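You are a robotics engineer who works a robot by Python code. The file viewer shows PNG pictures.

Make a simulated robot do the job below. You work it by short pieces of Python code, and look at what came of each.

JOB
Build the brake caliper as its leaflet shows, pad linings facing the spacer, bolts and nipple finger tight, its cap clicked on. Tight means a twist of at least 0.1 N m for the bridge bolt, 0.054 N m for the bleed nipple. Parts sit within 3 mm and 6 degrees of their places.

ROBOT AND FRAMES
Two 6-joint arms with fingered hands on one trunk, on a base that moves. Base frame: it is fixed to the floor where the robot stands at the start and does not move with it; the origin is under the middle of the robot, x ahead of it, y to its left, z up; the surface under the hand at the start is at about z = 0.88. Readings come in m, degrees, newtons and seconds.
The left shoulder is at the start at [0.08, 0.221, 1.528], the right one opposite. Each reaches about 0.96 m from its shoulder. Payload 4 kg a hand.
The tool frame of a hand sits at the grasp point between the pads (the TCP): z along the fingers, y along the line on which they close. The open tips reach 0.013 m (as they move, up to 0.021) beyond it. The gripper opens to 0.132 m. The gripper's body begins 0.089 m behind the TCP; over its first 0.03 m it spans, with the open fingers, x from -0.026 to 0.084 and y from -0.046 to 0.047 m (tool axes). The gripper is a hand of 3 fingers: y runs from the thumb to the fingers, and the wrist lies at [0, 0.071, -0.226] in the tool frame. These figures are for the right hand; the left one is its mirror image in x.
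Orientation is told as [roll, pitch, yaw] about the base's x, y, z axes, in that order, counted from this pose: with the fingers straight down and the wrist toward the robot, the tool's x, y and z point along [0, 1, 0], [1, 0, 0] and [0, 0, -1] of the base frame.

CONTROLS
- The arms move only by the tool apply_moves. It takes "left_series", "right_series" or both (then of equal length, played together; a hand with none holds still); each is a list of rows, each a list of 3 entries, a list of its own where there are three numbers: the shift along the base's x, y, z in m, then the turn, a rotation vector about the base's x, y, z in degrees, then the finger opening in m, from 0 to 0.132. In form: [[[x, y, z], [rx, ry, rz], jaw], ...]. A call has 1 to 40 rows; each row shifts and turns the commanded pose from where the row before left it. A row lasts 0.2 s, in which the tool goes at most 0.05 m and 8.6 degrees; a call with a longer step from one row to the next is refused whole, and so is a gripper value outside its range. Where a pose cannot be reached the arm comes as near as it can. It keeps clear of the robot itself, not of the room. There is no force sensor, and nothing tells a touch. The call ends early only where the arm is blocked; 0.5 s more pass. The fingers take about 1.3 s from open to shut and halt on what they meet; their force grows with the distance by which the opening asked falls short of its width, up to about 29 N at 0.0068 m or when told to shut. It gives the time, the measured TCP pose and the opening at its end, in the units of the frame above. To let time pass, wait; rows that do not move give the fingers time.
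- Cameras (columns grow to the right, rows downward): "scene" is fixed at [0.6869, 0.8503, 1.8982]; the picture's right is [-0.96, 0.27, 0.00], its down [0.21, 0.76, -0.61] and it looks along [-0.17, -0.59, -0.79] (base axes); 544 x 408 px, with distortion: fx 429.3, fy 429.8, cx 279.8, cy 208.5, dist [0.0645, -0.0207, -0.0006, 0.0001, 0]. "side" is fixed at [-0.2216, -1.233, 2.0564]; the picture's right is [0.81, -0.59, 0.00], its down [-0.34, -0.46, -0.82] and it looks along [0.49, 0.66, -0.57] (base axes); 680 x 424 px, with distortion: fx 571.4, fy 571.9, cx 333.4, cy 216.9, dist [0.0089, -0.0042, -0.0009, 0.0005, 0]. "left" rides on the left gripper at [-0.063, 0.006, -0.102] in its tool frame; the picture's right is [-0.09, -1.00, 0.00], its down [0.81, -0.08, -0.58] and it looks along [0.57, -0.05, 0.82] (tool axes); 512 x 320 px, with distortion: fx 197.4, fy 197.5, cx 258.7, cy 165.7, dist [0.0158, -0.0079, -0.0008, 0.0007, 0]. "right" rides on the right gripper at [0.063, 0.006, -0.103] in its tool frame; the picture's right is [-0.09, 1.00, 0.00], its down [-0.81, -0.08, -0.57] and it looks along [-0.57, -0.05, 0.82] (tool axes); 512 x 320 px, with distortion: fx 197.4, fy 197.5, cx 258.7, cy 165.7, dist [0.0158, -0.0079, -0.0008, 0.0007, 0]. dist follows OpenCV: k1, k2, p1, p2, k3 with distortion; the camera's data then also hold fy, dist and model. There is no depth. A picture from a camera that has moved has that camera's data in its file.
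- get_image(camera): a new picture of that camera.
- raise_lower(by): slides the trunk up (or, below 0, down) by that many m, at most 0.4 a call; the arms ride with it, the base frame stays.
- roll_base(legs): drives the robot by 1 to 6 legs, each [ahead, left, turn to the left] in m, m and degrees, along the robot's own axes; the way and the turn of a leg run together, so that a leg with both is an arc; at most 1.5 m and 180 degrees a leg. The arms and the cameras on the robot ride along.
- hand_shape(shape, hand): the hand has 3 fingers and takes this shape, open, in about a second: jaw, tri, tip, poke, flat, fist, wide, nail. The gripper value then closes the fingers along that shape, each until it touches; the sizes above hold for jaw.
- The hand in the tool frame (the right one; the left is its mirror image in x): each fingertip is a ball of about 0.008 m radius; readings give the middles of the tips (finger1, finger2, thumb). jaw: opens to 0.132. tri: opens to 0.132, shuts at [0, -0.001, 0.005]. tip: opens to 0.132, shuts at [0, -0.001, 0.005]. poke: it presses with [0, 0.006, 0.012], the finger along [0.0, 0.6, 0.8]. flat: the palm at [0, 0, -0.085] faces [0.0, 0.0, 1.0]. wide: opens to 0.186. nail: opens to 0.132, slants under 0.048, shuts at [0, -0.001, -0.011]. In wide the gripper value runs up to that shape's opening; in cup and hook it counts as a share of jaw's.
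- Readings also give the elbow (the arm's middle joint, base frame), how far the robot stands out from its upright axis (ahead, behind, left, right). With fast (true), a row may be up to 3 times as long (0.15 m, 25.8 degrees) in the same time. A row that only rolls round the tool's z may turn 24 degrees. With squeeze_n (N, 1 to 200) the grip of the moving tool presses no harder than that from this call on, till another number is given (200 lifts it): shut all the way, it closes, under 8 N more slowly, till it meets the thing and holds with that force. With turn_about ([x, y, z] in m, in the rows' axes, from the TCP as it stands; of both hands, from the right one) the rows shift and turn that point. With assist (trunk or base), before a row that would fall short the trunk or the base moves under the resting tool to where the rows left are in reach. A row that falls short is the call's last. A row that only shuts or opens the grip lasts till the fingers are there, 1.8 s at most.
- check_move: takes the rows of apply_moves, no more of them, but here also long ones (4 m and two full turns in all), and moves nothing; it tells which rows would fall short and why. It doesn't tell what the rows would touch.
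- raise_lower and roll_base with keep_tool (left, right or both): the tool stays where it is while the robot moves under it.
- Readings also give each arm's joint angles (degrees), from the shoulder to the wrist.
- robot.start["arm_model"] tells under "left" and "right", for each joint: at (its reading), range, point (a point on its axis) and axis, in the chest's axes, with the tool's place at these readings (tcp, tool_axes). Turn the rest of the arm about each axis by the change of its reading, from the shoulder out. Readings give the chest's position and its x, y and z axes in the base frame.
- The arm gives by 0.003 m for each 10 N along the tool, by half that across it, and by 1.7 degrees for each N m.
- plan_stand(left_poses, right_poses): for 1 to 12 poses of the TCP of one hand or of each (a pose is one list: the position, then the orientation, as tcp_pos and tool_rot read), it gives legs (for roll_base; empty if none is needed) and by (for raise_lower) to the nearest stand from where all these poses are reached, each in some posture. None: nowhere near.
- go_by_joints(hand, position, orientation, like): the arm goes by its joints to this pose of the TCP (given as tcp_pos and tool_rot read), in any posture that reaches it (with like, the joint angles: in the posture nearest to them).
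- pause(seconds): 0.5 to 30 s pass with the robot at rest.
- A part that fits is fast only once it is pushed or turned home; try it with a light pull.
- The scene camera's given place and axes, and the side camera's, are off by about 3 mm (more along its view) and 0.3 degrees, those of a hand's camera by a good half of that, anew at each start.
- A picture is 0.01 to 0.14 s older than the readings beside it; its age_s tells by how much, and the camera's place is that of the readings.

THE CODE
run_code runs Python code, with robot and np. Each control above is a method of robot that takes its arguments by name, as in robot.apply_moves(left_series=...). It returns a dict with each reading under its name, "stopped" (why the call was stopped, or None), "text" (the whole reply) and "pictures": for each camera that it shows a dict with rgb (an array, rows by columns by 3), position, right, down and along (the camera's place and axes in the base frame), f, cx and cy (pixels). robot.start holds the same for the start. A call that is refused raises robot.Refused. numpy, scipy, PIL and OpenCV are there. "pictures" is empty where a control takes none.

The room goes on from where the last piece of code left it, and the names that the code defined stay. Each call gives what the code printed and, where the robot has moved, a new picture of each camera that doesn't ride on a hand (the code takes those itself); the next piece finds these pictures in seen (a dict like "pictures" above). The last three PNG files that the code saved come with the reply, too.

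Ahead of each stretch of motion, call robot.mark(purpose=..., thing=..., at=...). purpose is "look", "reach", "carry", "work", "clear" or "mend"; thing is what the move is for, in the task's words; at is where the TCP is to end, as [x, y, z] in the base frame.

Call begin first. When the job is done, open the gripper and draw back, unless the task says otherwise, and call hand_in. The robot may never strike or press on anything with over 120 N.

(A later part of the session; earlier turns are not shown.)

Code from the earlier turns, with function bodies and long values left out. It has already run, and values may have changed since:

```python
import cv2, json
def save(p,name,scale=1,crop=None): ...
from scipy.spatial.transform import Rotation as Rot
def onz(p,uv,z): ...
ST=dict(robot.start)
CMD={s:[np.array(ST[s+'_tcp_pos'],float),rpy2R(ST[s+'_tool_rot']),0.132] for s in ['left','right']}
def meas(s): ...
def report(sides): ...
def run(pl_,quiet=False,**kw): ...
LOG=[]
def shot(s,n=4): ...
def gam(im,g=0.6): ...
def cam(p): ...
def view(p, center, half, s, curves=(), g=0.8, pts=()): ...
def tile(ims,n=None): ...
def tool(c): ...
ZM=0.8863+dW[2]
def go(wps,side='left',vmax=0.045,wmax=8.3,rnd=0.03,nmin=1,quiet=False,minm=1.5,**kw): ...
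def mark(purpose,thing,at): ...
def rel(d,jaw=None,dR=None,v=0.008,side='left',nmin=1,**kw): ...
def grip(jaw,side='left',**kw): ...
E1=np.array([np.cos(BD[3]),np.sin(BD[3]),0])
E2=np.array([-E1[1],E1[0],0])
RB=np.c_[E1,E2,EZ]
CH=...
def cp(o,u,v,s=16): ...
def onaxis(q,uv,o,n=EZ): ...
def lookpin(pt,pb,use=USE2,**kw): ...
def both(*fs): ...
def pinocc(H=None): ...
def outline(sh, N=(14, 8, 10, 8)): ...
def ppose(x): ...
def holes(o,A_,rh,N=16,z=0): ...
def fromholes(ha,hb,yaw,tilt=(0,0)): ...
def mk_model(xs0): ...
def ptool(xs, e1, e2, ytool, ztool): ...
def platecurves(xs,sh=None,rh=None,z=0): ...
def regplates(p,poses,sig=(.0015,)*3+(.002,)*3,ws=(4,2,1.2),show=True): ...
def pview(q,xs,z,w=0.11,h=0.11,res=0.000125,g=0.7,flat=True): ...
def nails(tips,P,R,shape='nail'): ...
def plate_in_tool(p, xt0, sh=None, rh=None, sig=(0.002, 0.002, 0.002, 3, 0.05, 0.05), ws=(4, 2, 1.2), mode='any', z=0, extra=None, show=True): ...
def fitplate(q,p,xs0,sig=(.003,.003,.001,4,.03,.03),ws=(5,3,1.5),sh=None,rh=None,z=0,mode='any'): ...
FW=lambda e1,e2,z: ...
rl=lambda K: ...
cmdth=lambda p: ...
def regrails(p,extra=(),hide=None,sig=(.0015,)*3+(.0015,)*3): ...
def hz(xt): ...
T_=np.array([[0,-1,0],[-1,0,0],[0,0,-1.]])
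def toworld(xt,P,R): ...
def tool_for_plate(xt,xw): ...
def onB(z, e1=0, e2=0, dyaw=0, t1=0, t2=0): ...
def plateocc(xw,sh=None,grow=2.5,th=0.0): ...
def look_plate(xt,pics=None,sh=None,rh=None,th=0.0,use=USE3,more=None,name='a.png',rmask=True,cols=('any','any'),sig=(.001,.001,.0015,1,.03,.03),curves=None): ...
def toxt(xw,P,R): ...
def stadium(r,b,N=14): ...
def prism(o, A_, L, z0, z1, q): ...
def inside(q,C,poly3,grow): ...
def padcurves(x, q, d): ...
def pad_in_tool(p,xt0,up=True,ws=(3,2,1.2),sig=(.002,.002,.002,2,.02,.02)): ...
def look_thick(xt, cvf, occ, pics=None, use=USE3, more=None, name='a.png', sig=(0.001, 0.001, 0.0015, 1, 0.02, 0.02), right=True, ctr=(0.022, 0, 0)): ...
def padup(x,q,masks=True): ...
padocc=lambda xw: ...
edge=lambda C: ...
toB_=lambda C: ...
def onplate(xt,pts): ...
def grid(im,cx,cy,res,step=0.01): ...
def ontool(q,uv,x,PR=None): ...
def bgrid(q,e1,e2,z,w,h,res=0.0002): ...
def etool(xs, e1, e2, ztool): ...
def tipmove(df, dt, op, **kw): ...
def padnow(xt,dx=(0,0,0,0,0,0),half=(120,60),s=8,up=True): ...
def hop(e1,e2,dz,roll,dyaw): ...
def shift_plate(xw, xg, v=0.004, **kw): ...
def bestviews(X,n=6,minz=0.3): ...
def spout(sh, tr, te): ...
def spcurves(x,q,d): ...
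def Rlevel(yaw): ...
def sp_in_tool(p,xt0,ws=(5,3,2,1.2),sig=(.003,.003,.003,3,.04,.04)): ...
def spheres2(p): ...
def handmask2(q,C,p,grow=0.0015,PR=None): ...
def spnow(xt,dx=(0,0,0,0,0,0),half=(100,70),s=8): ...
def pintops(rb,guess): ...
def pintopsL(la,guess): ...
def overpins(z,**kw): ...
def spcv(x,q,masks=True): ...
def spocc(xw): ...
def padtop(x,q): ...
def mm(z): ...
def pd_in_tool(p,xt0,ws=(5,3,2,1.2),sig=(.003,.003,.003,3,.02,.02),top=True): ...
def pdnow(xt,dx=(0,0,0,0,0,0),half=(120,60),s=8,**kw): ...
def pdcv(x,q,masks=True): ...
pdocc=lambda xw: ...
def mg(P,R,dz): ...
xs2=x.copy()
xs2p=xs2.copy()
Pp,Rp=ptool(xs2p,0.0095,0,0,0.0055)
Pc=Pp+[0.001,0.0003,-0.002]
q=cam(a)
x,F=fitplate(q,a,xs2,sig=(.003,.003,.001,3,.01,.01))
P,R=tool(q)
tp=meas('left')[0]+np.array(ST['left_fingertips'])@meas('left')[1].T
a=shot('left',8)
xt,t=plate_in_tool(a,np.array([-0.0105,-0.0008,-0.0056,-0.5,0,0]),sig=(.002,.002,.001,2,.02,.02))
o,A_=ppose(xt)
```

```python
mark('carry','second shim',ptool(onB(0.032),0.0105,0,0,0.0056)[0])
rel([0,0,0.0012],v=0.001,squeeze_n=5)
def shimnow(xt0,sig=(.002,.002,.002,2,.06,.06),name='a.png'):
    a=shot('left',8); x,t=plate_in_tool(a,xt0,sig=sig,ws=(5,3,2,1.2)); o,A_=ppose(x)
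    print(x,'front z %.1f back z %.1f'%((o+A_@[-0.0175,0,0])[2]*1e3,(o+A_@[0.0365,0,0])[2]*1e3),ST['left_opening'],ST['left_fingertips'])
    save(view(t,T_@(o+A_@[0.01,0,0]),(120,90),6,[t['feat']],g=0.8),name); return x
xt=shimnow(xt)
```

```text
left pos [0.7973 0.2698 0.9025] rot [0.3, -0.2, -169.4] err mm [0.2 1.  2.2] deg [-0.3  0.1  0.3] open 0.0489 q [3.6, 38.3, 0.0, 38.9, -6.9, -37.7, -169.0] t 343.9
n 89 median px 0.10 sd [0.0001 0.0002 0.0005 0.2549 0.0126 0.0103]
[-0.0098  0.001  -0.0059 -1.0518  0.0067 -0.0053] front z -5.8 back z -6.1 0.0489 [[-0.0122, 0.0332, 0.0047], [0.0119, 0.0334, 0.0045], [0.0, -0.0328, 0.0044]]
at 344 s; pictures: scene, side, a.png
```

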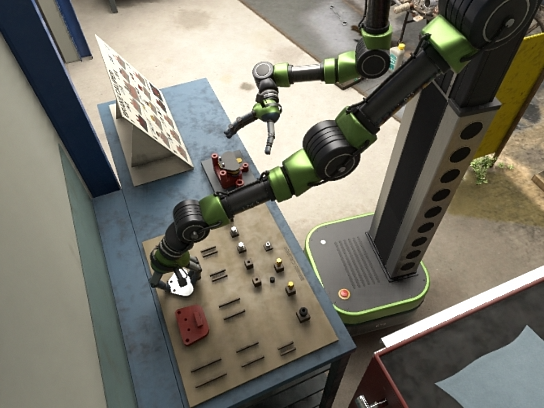

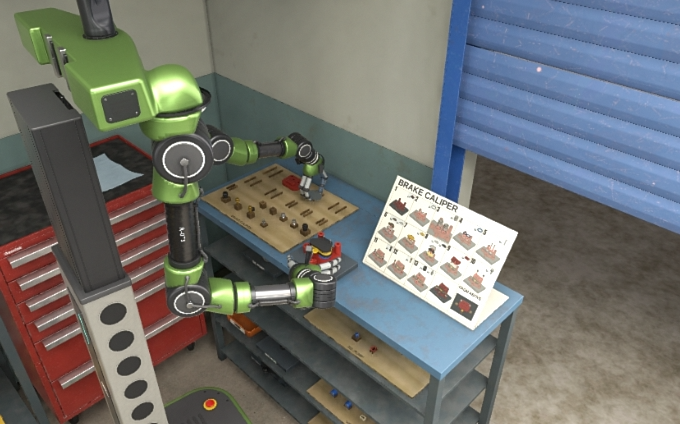

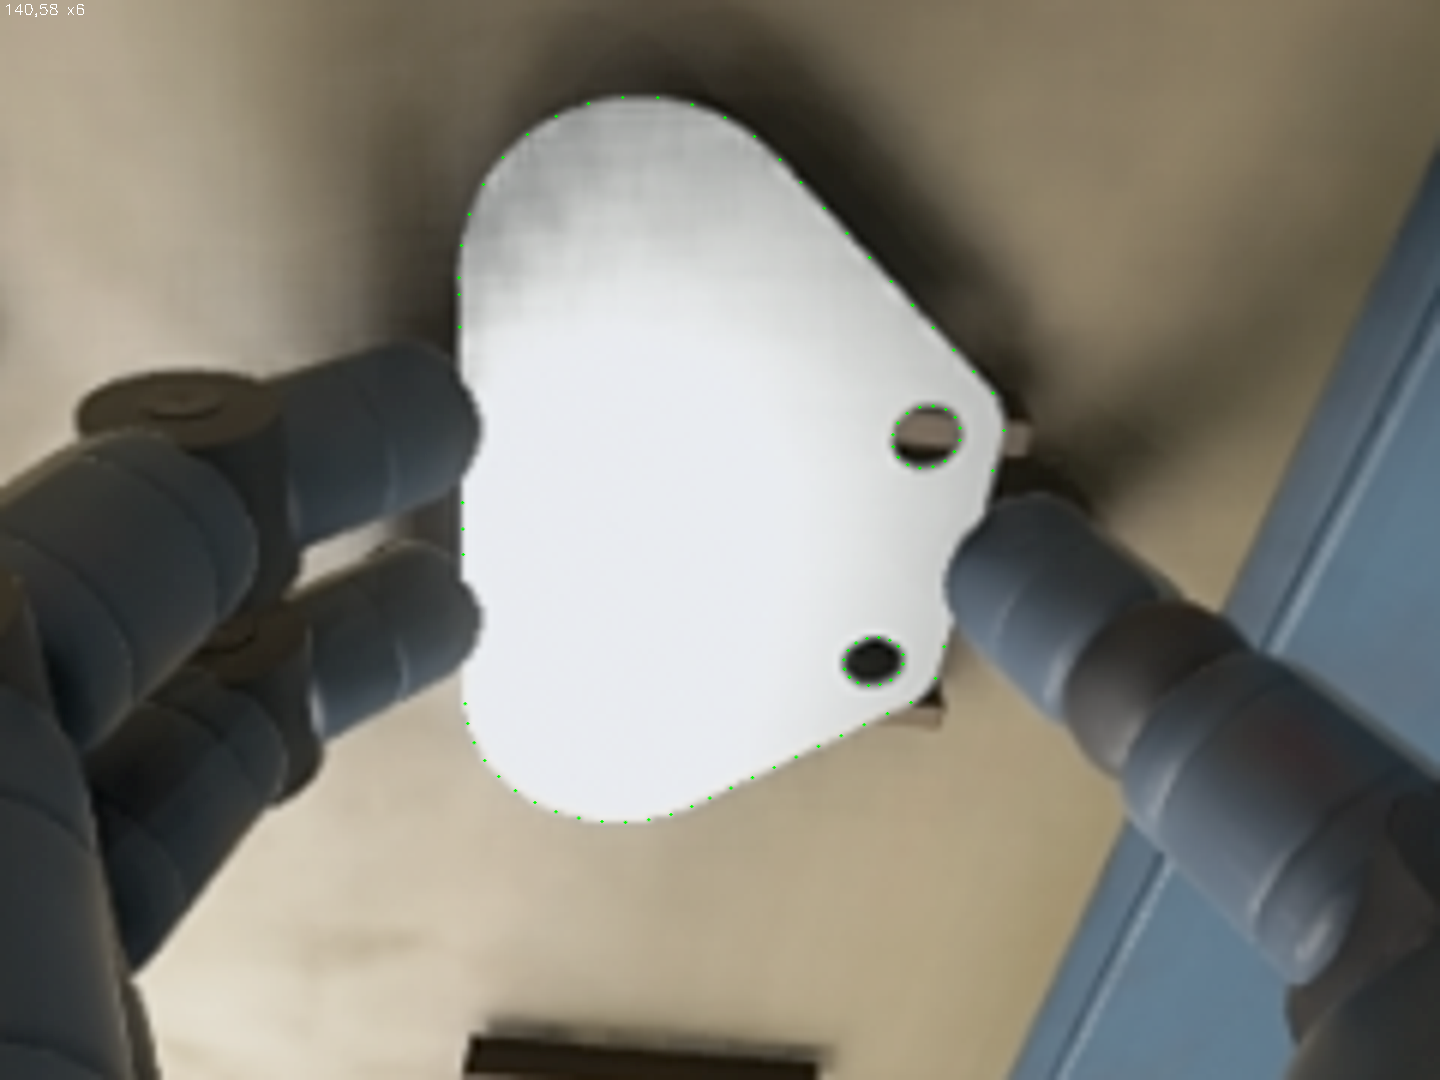

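```python
xS0=xt.copy()
rel([0,0,0.012],v=0.0015)
xt=shimnow(xt,sig=(.002,.002,.004,2,.12,.08))
```

```text
left pos [0.7964 0.2701 0.9129] rot [0.3, -0.3, -169.4] err mm [-0.7  1.3  0.6] deg [-0.3  0.2  0.3] open 0.0306 q [3.7, 36.9, 0.0, 43.4, -6.4, -40.8, -169.6] t 346.5
n 29 median px 0.27 sd [0.0004 0.0006 0.0015 0.6704 0.0269 0.0189]
[-0.0082  0.0011 -0.0108  2.6264 -0.1503 -0.179 ] front z -13.5 back z -5.1 0.0306 [[-0.0121, 0.0211, 0.0042], [0.0122, 0.022, 0.0051], [-0.0001, -0.0213, 0.0026]]
at 347 s; pictures: scene, side, a.png
```

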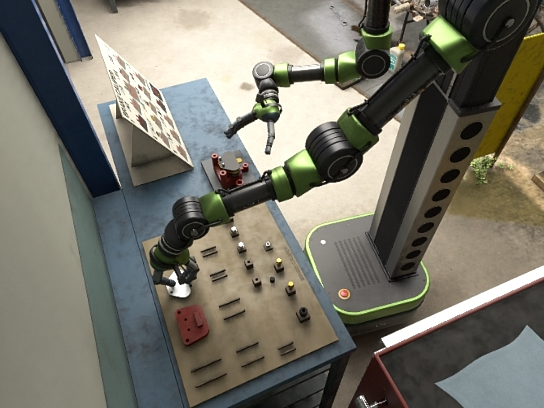

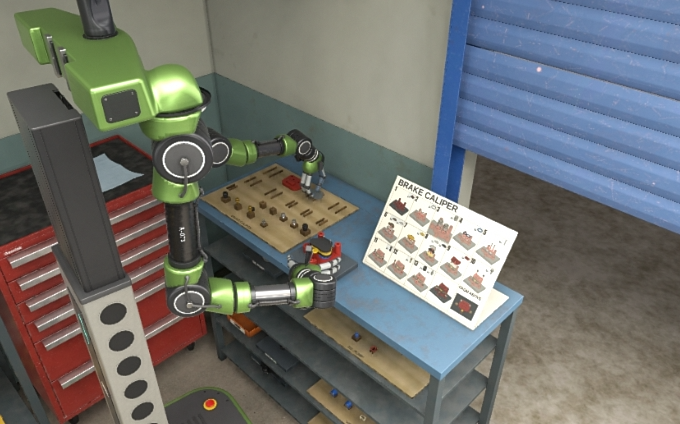

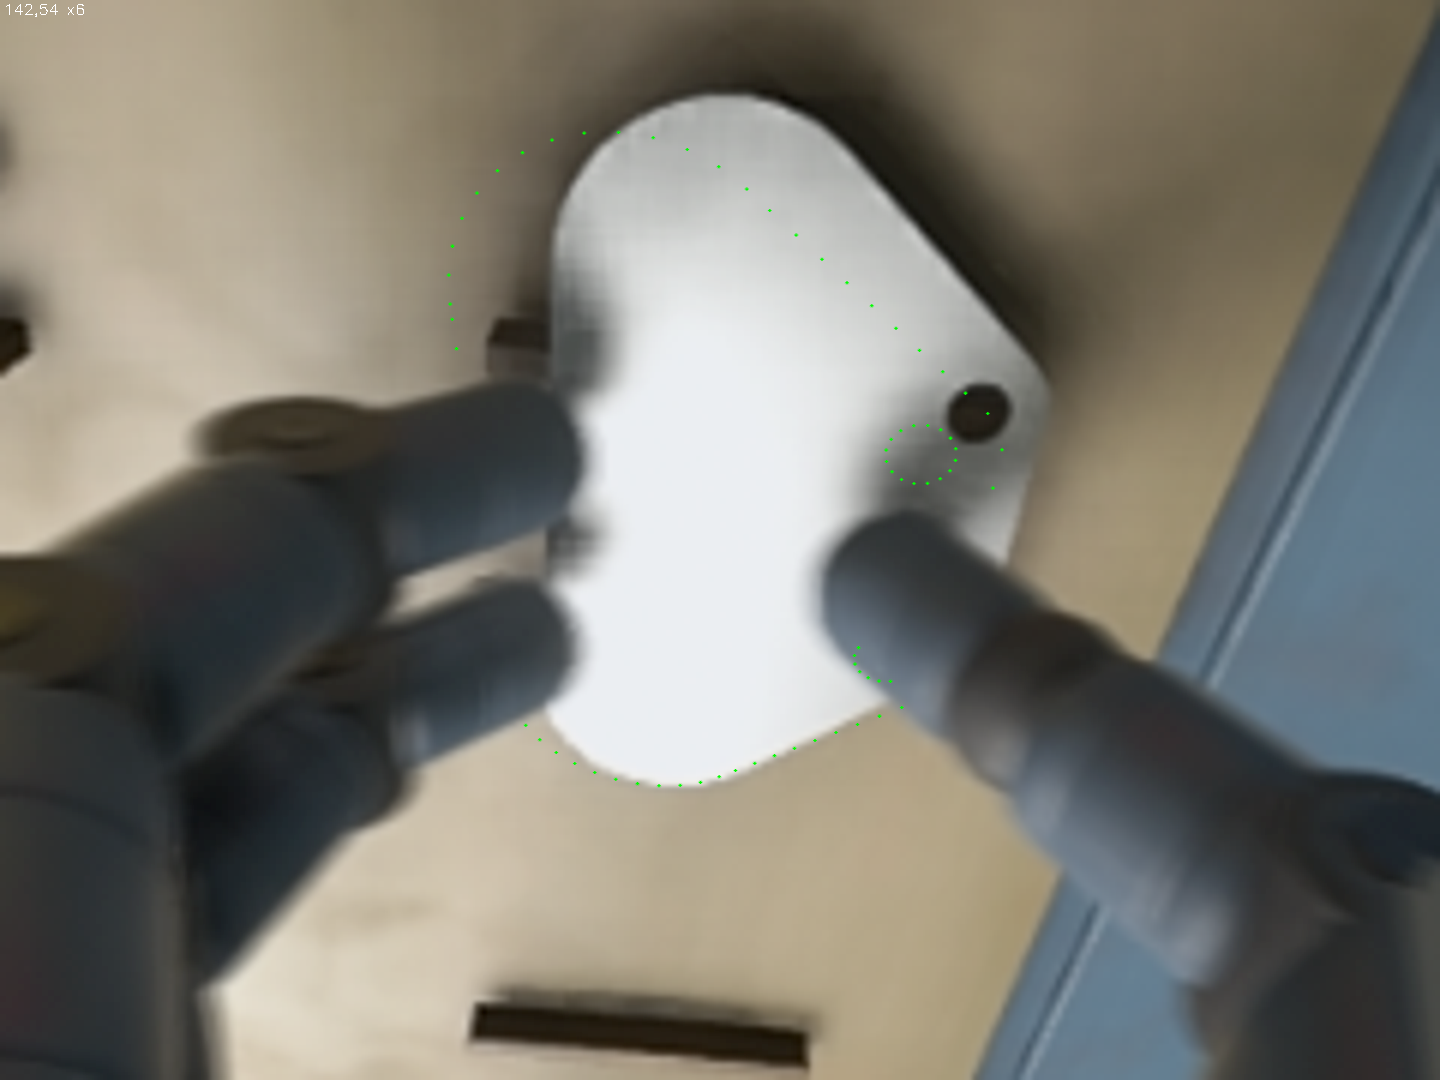

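```python
a=shot('left',8); q=cam(a); report(['left']); print(ST['left_fingertips'])
save(cv2.resize(gam(a['rgb'],0.8)[20:270,90:420],None,fx=5,fy=5,interpolation=cv2.INTER_CUBIC),'a.png')
s_=robot.get_image(camera='scene')['pictures']['scene']; d_=robot.get_image(camera='side')['pictures']['side']
save(tile([cv2.resize(s_['rgb'][230:340,130:240],None,fx=8,fy=8,interpolation=cv2.INTER_CUBIC),cv2.resize(d_['rgb'][140:230,270:360],None,fx=9,fy=9,interpolation=cv2.INTER_CUBIC)]),'b.png')
print(CH['jaw'])
```

```text
left pos [0.7964 0.2701 0.9129] rot [0.3, -0.3, -169.4] err mm [-0.7  1.3  0.6] deg [-0.3  0.2  0.3] open 0.0306 q [3.7, 36.9, 0.0, 43.4, -6.4, -40.8, -169.6] t 346.5
[[-0.0121, 0.0211, 0.0042], [0.0122, 0.022, 0.0051], [-0.0001, -0.0213, 0.0026]]
(0.132, array([[[ 0.008,  0.005],
        [ 0.017, -0.016],
        [ 0.036, -0.048],
        [ 0.022, -0.09 ]],

       [[-0.009,  0.004],
        [-0.018, -0.015],
        [-0.04 , -0.047],
        [-0.024, -0.09 ]]]), array([[[ 0.074,  0.005],
        [ 0.067, -0.02 ],
        [ 0.052, -0.056],
        [ 0.022, -0.09 ]],

       [[-0.075,  0.004],
        [-0.071, -0.012],
        [-0.054, -0.052],
        [-0.024, -0.09 ]]]))
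at 347 s; pictures: a.png, b.png
```

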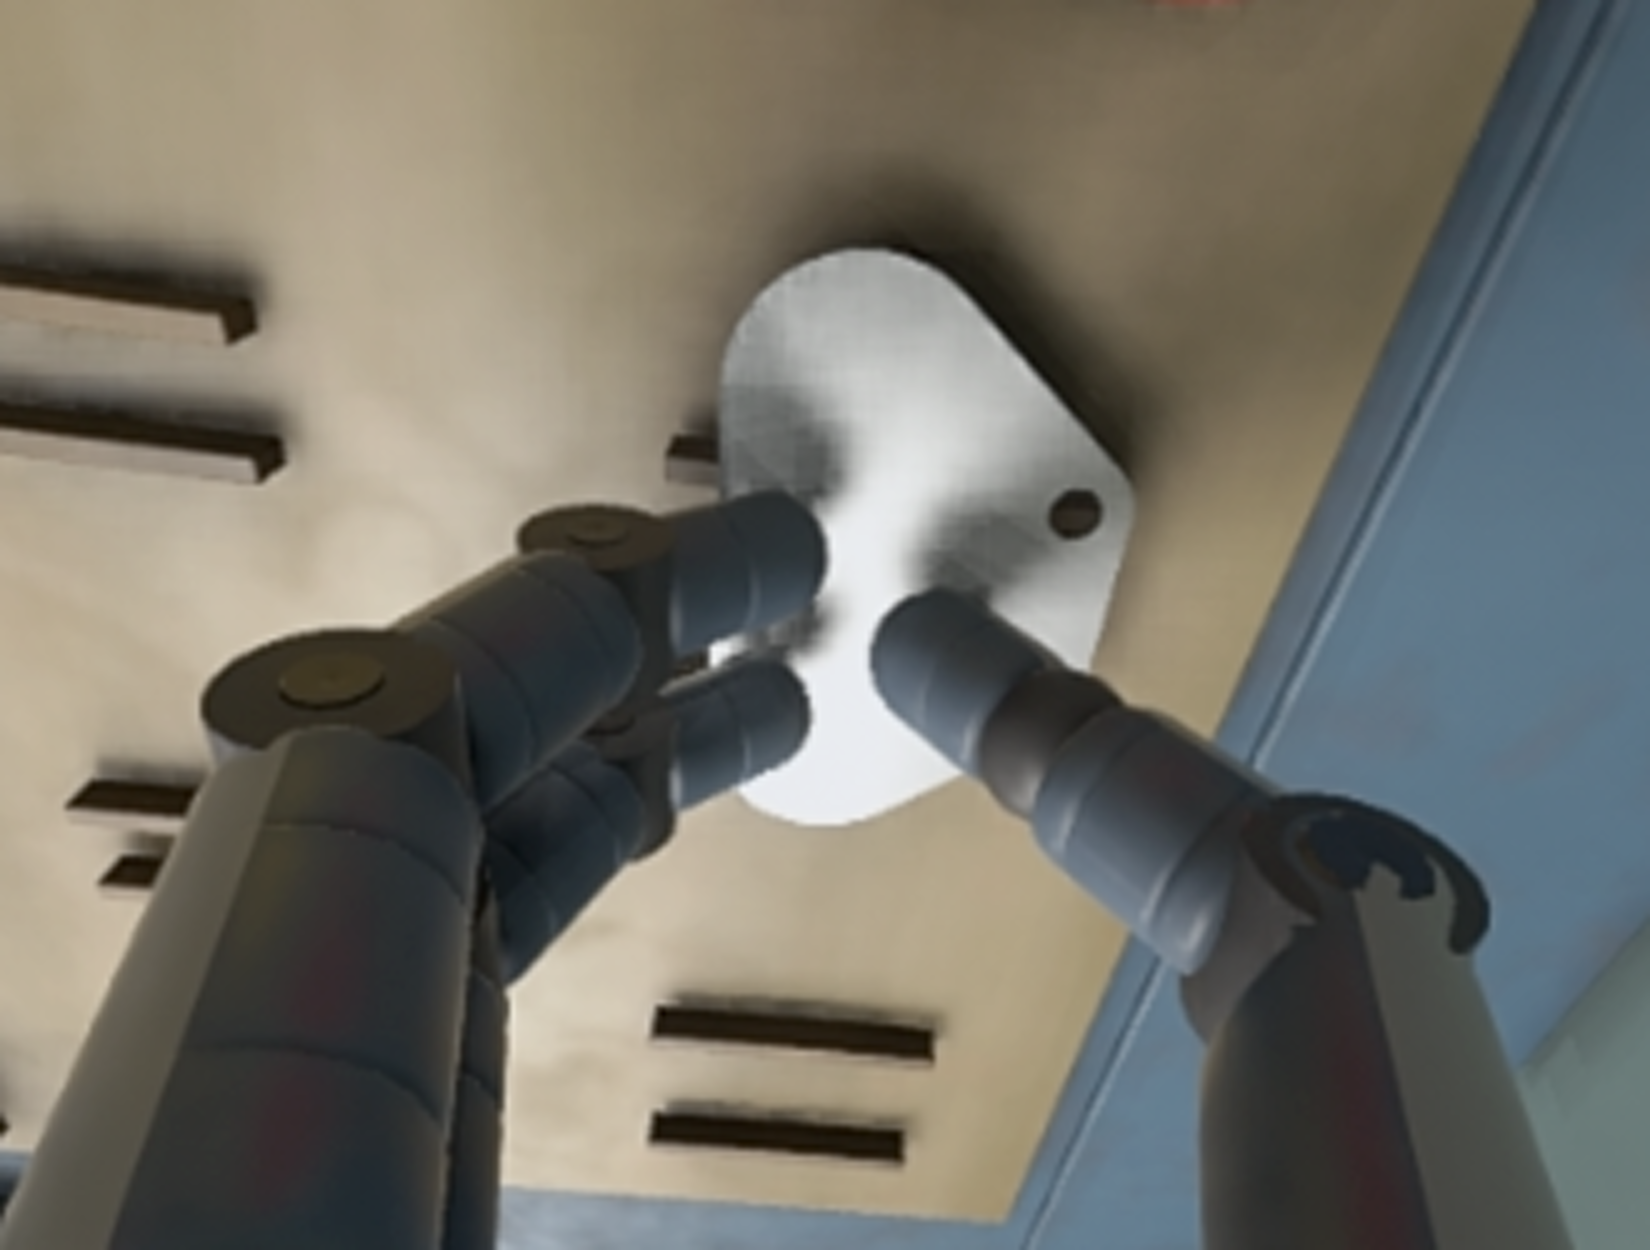

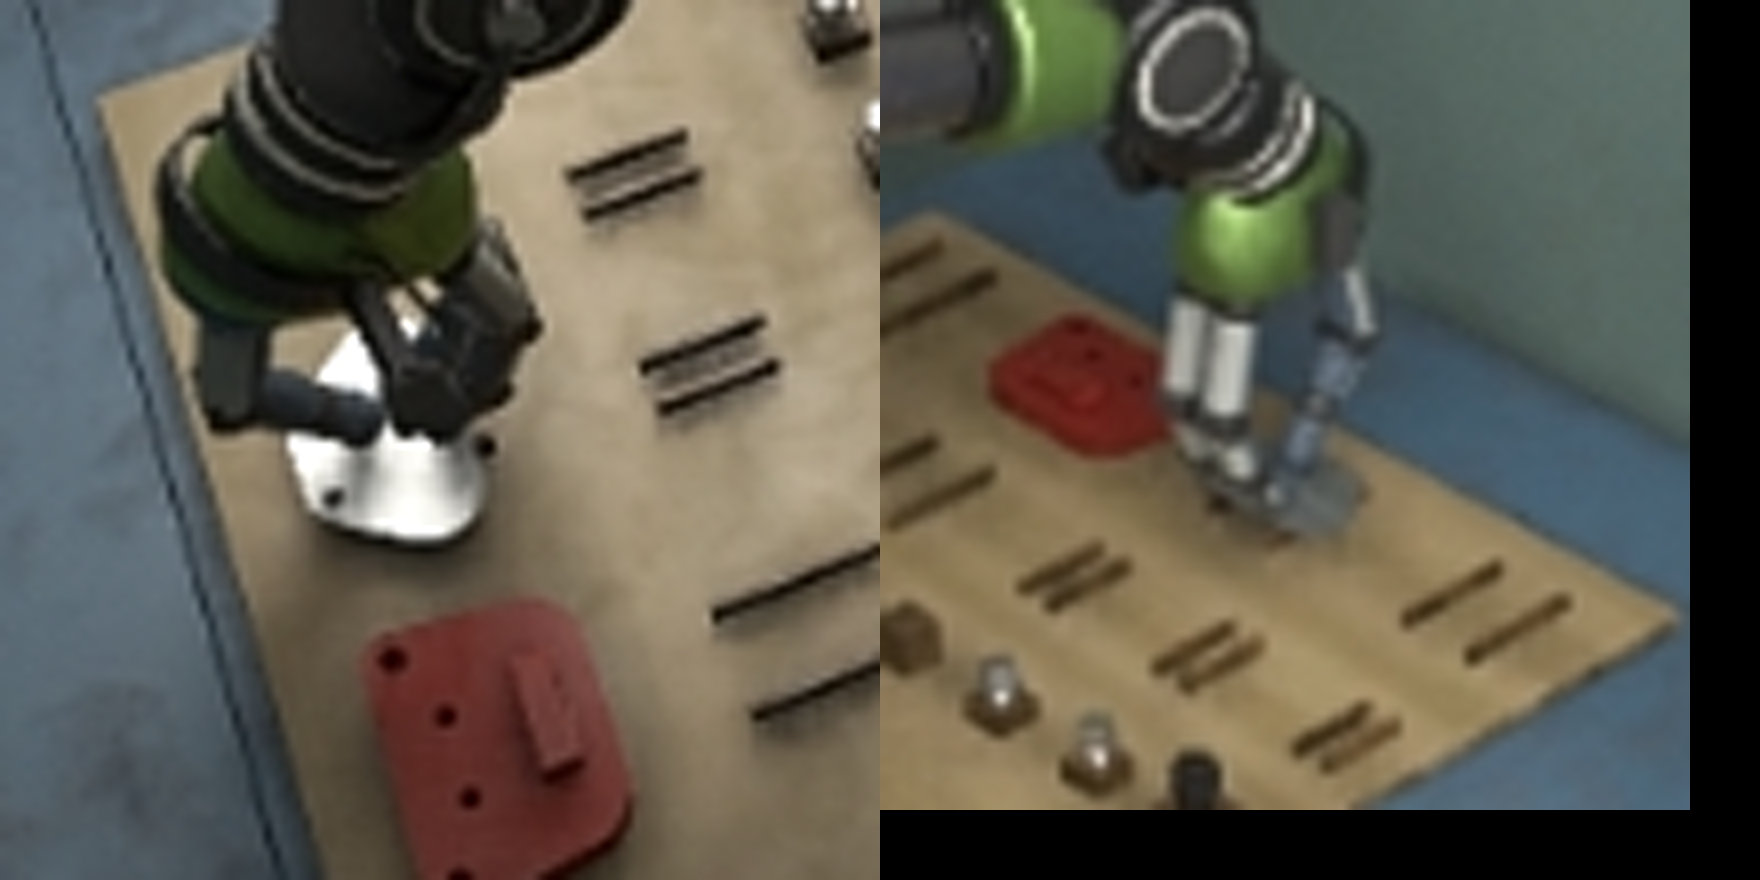

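```python
a['tips']=[[-0.012,0.010,0.005],[0.012,0.010,0.005],[0,-0.011,0.004]]; a['open']=0.004
x0=xs2.copy(); x0[:3]=[0.7859,0.2679,0.8968]; x0[:3]+=0.011*E1
xn,F=fitplate(q,a,x0,sig=(.004,.004,.001,4,.01,.01),ws=(8,5,3,1.5)); print(xn)
O2=np.array([0.7859,0.2679,0.8968]); ZR=xn[2]-0.0011
f2=lambda X: np.round(RB.T@(np.array(X)-O2)*1e3,1)
print('shim',f2(xn[:3]))
for nm,uv in dict(railA_front_far=(667,457),railA_front_near=(665,485),railB_front=(665,665)).items():
    print(nm,f2(onz(q,np.array([[90+(uv[0]+.5)/5-.5,20+(uv[1]+.5)/5-.5]]),ZR)[0]))
print('mat edge',f2(onz(q,np.array([[90+1400/5,20+325/5]]),xn[2]-0.0092)[0]))
# rail back ends from the picture before the first grip
aa=[p for p in LOG if p['side']=='left' and abs(p['open']-0.0675)<0.0005][-2]; qq=cam(aa)
for nm,uv in dict(A_far=(1220,486),A_near=(1216,523),B_far=(1117,810),B_near=(1113,830)).items():
    print(nm,f2(onz(qq,np.array([[137+(uv[0]+.5)/7-.5,65+(uv[1]+.5)/7-.5]]),0.8971-0.0011)[0]))
save(view(q,xn[:3]+[0.005,0,0],(120,90),6,[F],g=0.8),'a.png')
```

```text
n 59 median px 0.08 sd [0.0002 0.0002 0.0006 0.3967 0.0158 0.01  ]
[0.7945 0.2714 0.8966 9.7598 0.0008 0.0036]
shim [ 9.   2.2 -0.2]
railA_front_far [-15.2  17.3  -1.3]
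railA_front_near [-15.3  13.6  -1.3]
railB_front [-14.7 -13.8  -1.3]
mat edge [74.  42.6 -9.4]
A_far [40.9 17.6 -0.8]
A_near [41.6 14.  -0.8]
B_far [ 40.8 -19.5  -0.8]
B_near [ 41.  -22.2  -0.8]
at 347 s; pictures: a.png
```

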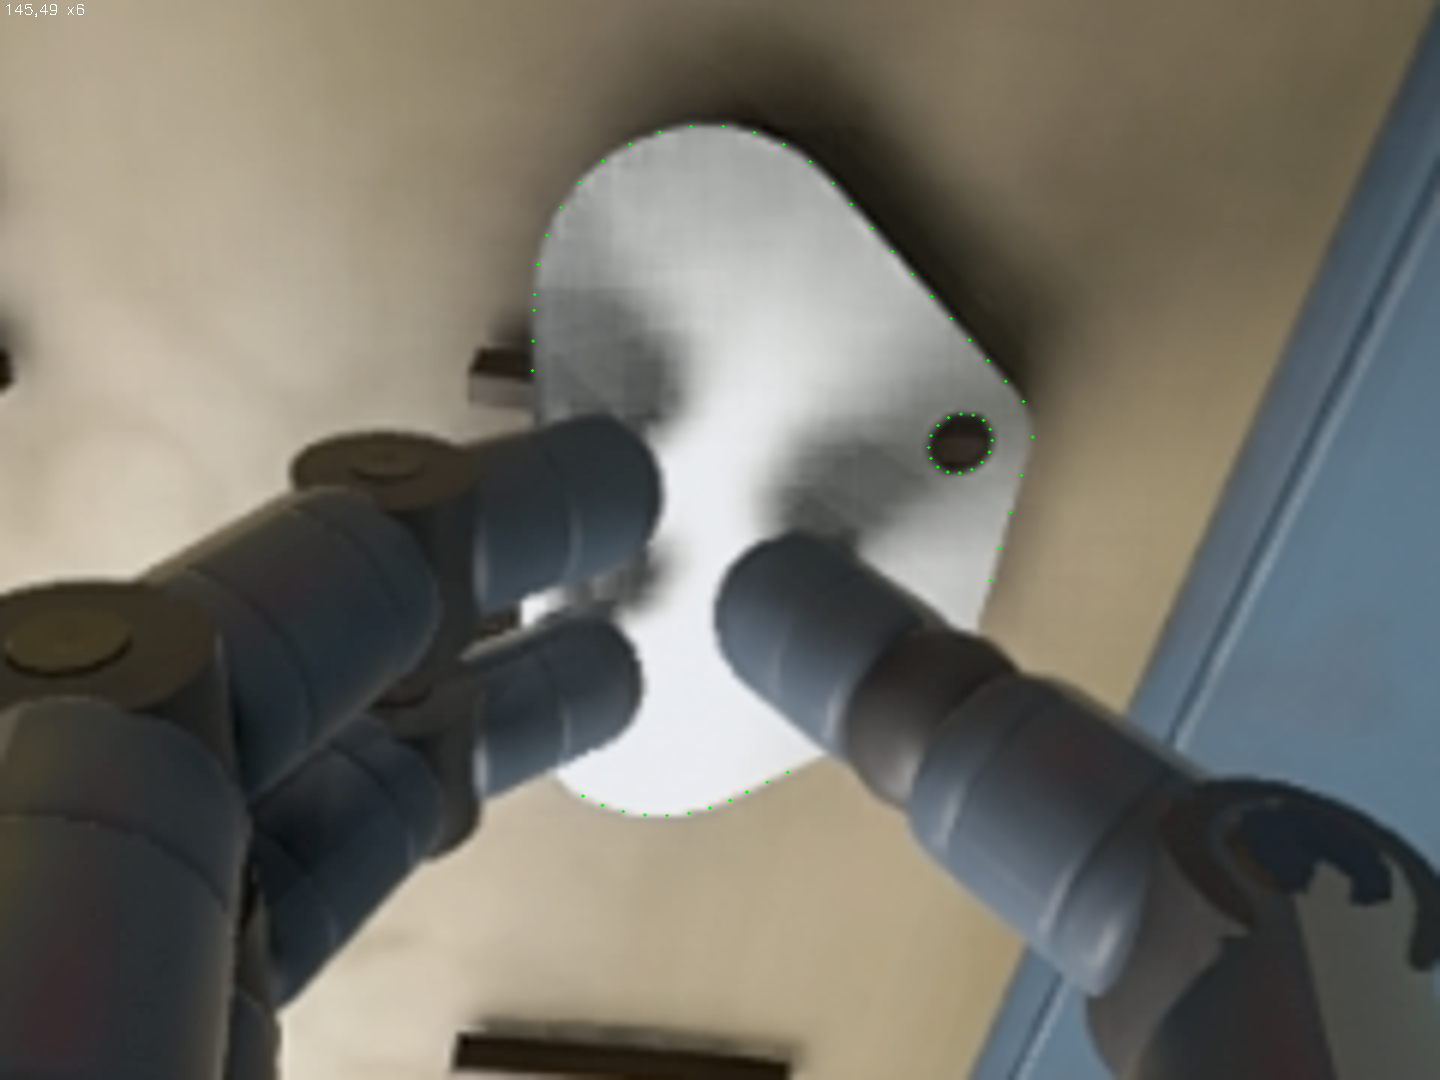

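```python
Pn,Rn=tool(q); Pc,Rc,_=CMD['left']
tgt=O2+RB@np.array([0.0123,-0.010,0]); d=tgt-Pn; d[2]=0; print(d*1e3,Pn,Pc)
mark('mend','second shim',tgt+[0,0,0.007])
P1=Pc+d; P2=P1.copy(); P2[2]=0.9008
run({'left':[[Pc+d*0.25+[0,0,0.001],Rc,0.076],[Pc+d*0.6+[0,0,0.001],Rc,0.076],[P1+[0,0,0.001],Rc,0.076],[P1+[0,0,0.001],Rc,0.076],[P1+[0,0,0.0005],Rc,0.076],[P1-[0,0,0.004],Rc,0.076],[P1-[0,0,0.009],Rc,0.076],[P2,Rc,0.076]]})
a=shot('left',8); q=cam(a); P,R=tool(q)
xt=shimnow(toxt(xn,P,R),sig=(.003,.003,.001,2,.01,.01))
```

```text
[  3.4306 -10.2528   0.    ] [0.7961 0.2701 0.9143] [0.7971 0.2688 0.9123]
left pos [0.7993 0.2592 0.9037] rot [0.3, -0.3, -169.4] err mm [-1.2  0.6  2.9] deg [-0.3  0.2  0.3] open 0.0762 q [2.6, 38.7, 0.0, 38.2, -8.0, -37.6, -167.3] t 349.4
n 104 median px 0.09 sd [0.0001 0.0001 0.0004 0.2197 0.0117 0.0097]
[-0.002   0.0129 -0.0059 -0.7968 -0.0022 -0.0071] front z -5.9 back z -5.8 0.0762 [[-0.012, 0.0455, 0.0064], [0.0116, 0.0449, 0.0063], [0.0001, -0.0473, 0.0038]]
at 349 s; pictures: scene, side, a.png
```

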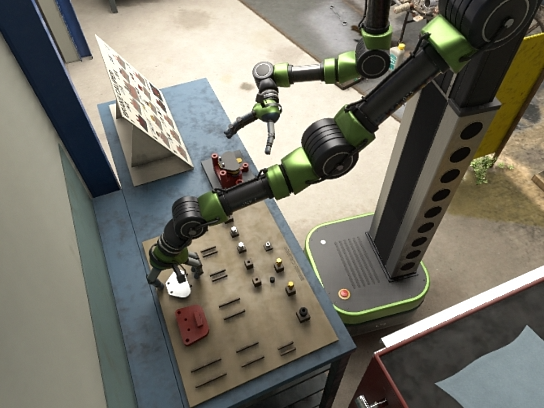

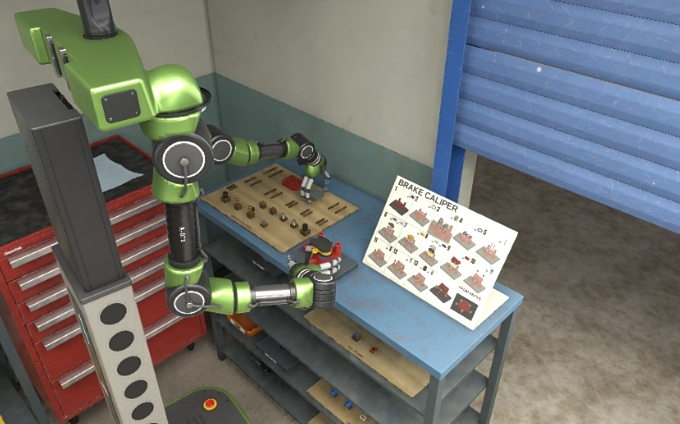

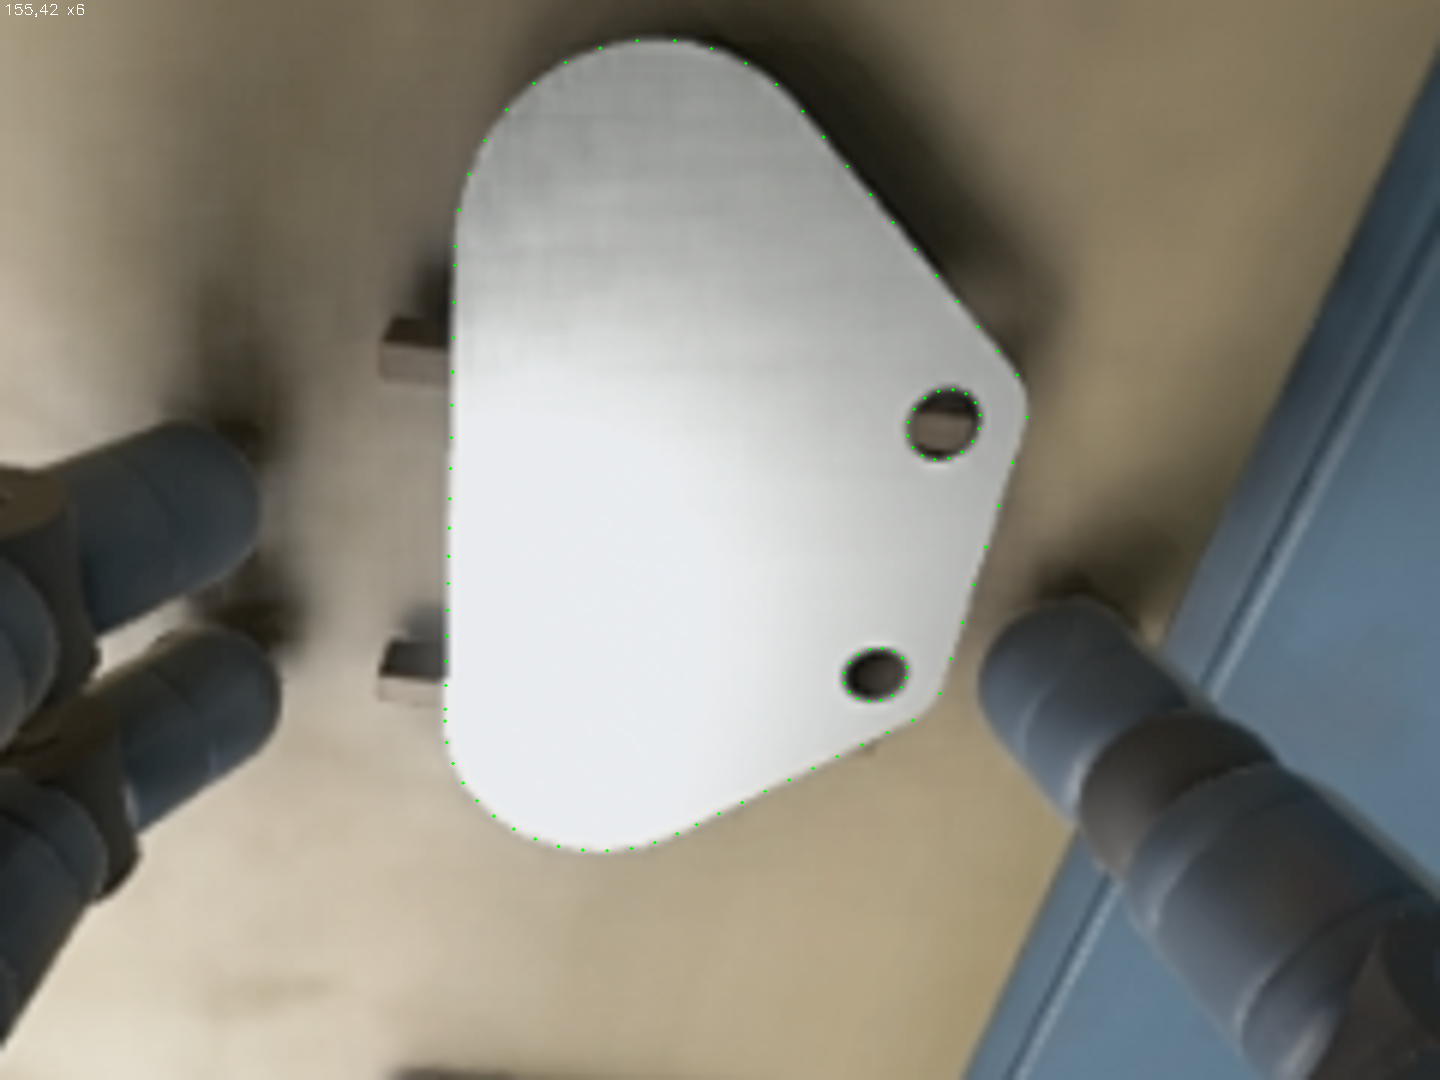

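```python
grip(0.0,squeeze_n=3)
x0=xt.copy(); x0[0]=-0.0098
xt=shimnow(x0,sig=(.004,.003,.001,4,.01,.01))
```

```text
opening 0.0488 [[-0.0123, 0.033, 0.0055], [0.0116, 0.0349, 0.0061], [0.0005, -0.0346, 0.0047]] [0.7994, 0.2591, 0.9041] t 350.9
n 92 median px 0.11 sd [0.0001 0.0001 0.0004 0.2396 0.0126 0.0104]
[-0.0091  0.0146 -0.0063 -3.9896  0.0018 -0.0049] front z -6.3 back z -6.4 0.0488 [[-0.0123, 0.033, 0.0055], [0.0116, 0.0349, 0.0061], [0.0005, -0.0346, 0.0047]]
at 351 s; pictures: scene, side, a.png
```

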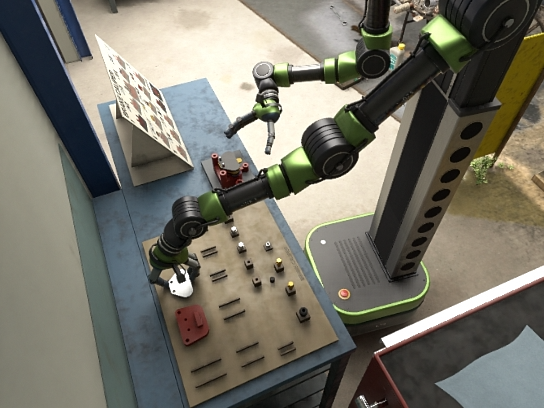

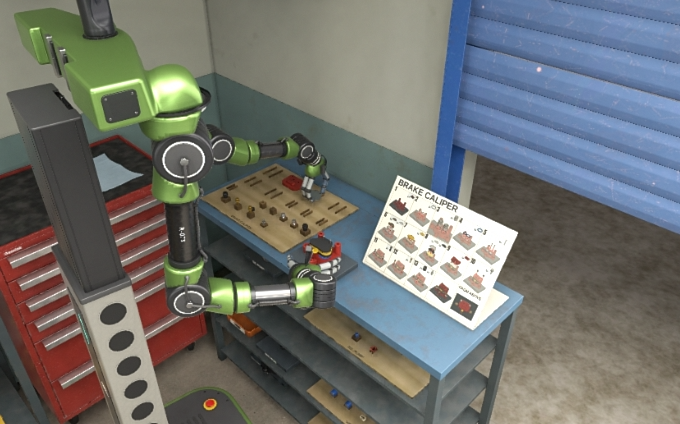

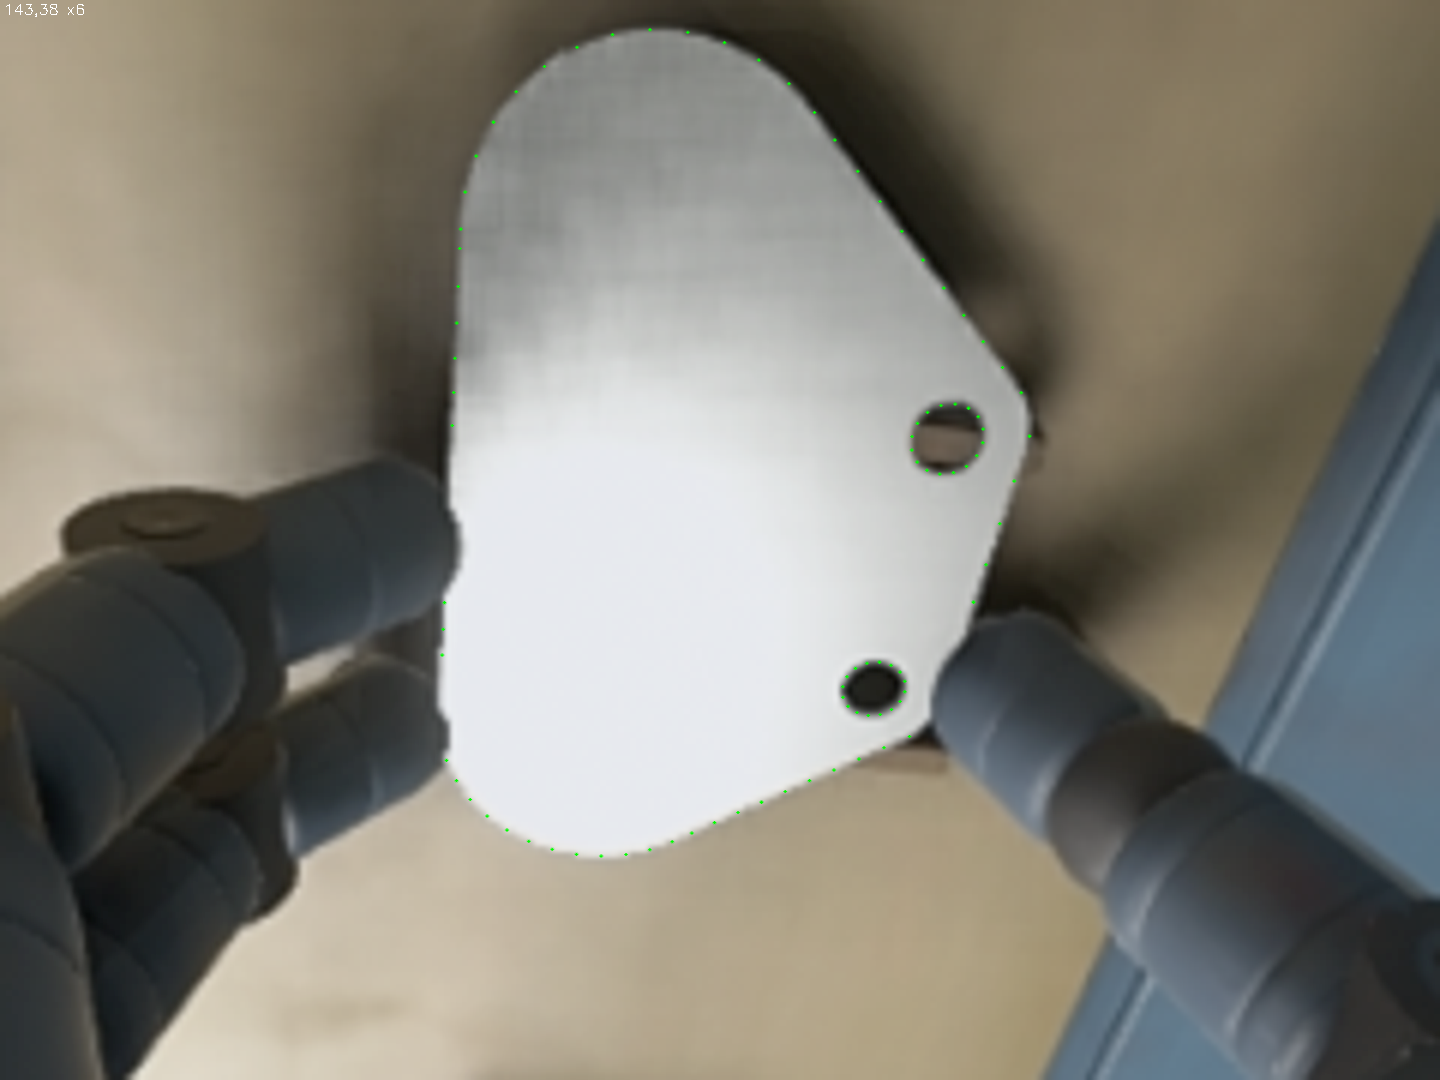

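```python
rel(0.0166*E2-0.0012*E1+[0,0,0.0003],dR=[0,0,1.5],v=0.004)
xt=shimnow(xt,sig=(.003,.003,.001,3,.02,.03))
a=LOG[-1]; q=cam(a); P,R=tool(q); xw=toworld(xt,P,R); print(xw,f2(xw[:3]))
```

```text
left pos [0.7955 0.2747 0.9022] rot [0.4, -0.4, -168.3] err mm [-1.4 -0.1  1.1] deg [-0.5  0.3 -0.1] open 0.0493 q [4.1, 37.9, 0.0, 39.7, -7.3, -38.2, -168.2] t 352.4
n 90 median px 0.09 sd [0.0001 0.0001 0.0004 0.2604 0.0146 0.0104]
[-0.0093  0.0143 -0.0066 -3.1829 -0.     -0.0026] front z -6.6 back z -6.6 0.0493 [[-0.012, 0.0324, 0.0044], [0.0117, 0.0343, 0.005], [0.0001, -0.0332, 0.0035]]
[0.7835 0.2873 0.8965 8.3711 0.0016 0.0037] [ 0.5 19.5 -0.3]
at 352 s; pictures: scene, side, a.png
```

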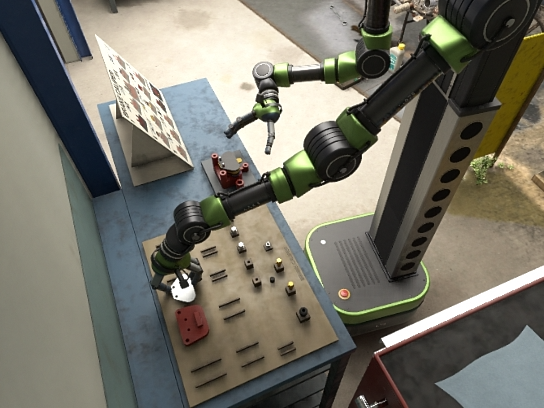

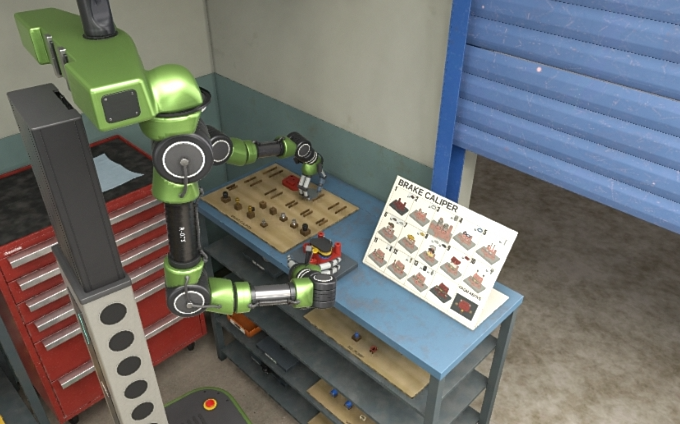

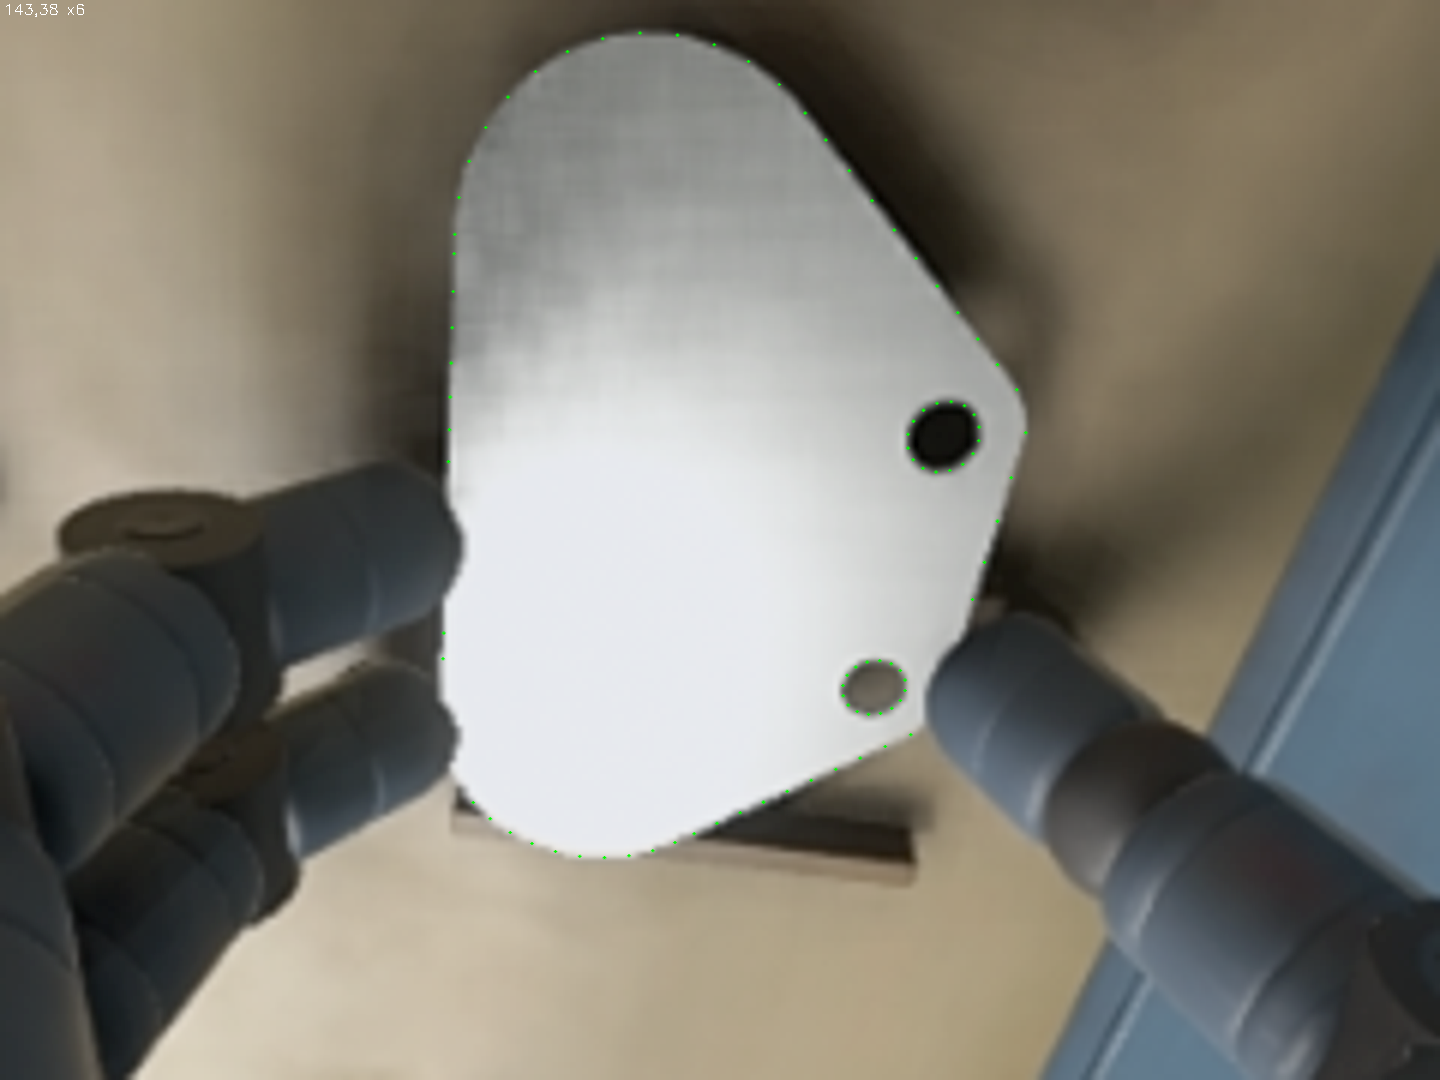

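```python
o,A_=ppose(xw)
for nm,uv in dict(A_far=(990,598),B_far=(915,862),B_near=(914,883),Bf_far=(453,812),Bf_near=(453,833)).items():
    X=onz(q,np.array([[143+(uv[0]+.5)/6-.5,38+(uv[1]+.5)/6-.5]]),xw[2]-0.0011)[0]; print(nm,np.round(A_.T@(X-o)*1e3,1))
```

```text
A_far [38.7 -2.2 -1. ]
B_far [ 40.1 -38.1  -1.1]
B_near [ 40.8 -41.4  -1.2]
Bf_far [-15.7 -38.9  -1.3]
Bf_near [-15.7 -42.   -1.3]
at 352 s; pictures: none, as the robot has not moved
```

```python
grip(0.064)
def tilted(xw,ang,piv=-0.002):
    o,A_=ppose(xw); c=o+A_@[0,piv,-0.0011]; Rr=Rot.from_rotvec(-A_[:,0]*ang,degrees=True).as_matrix(); o2=c+Rr@(o-c); A2_=Rr@A_
    return np.r_[o2,np.degrees(np.arctan2(A2_[1,0],A2_[0,0])),A2_[0,2]/A2_[2,2],A2_[1,2]/A2_[2,2]]
xg=tilted(xw,10.4); print(xg)
xt=shimnow(toxt(xg,P,R),sig=(.003,.003,.001,3,.03,.08))
a=LOG[-1]; q=cam(a); P,R=tool(q); xw=toworld(xt,P,R); print(xw,f2(xw[:3]))
```

```text
opening 0.0643 [[-0.0118, 0.0407, 0.0051], [0.0119, 0.0398, 0.005], [-0.0002, -0.0423, 0.0043]] [0.7957, 0.2757, 0.9025] t 353.6
[ 0.7835  0.2875  0.8962  8.3711 -0.0252  0.1854]
n 104 median px 0.10 sd [0.0001 0.0001 0.0004 0.2983 0.0237 0.015 ]
[-0.0096  0.0141 -0.007  -3.0928 -0.0016  0.1902] front z -7.2 back z -6.6 0.0643 [[-0.0118, 0.0407, 0.0051], [0.0119, 0.0398, 0.005], [-0.0002, -0.0423, 0.0043]]
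[ 0.784   0.2895  0.8969  8.5511 -0.0376  0.1917] [ 1.3 21.6  0.1]
at 354 s; pictures: scene, side, a.png
```

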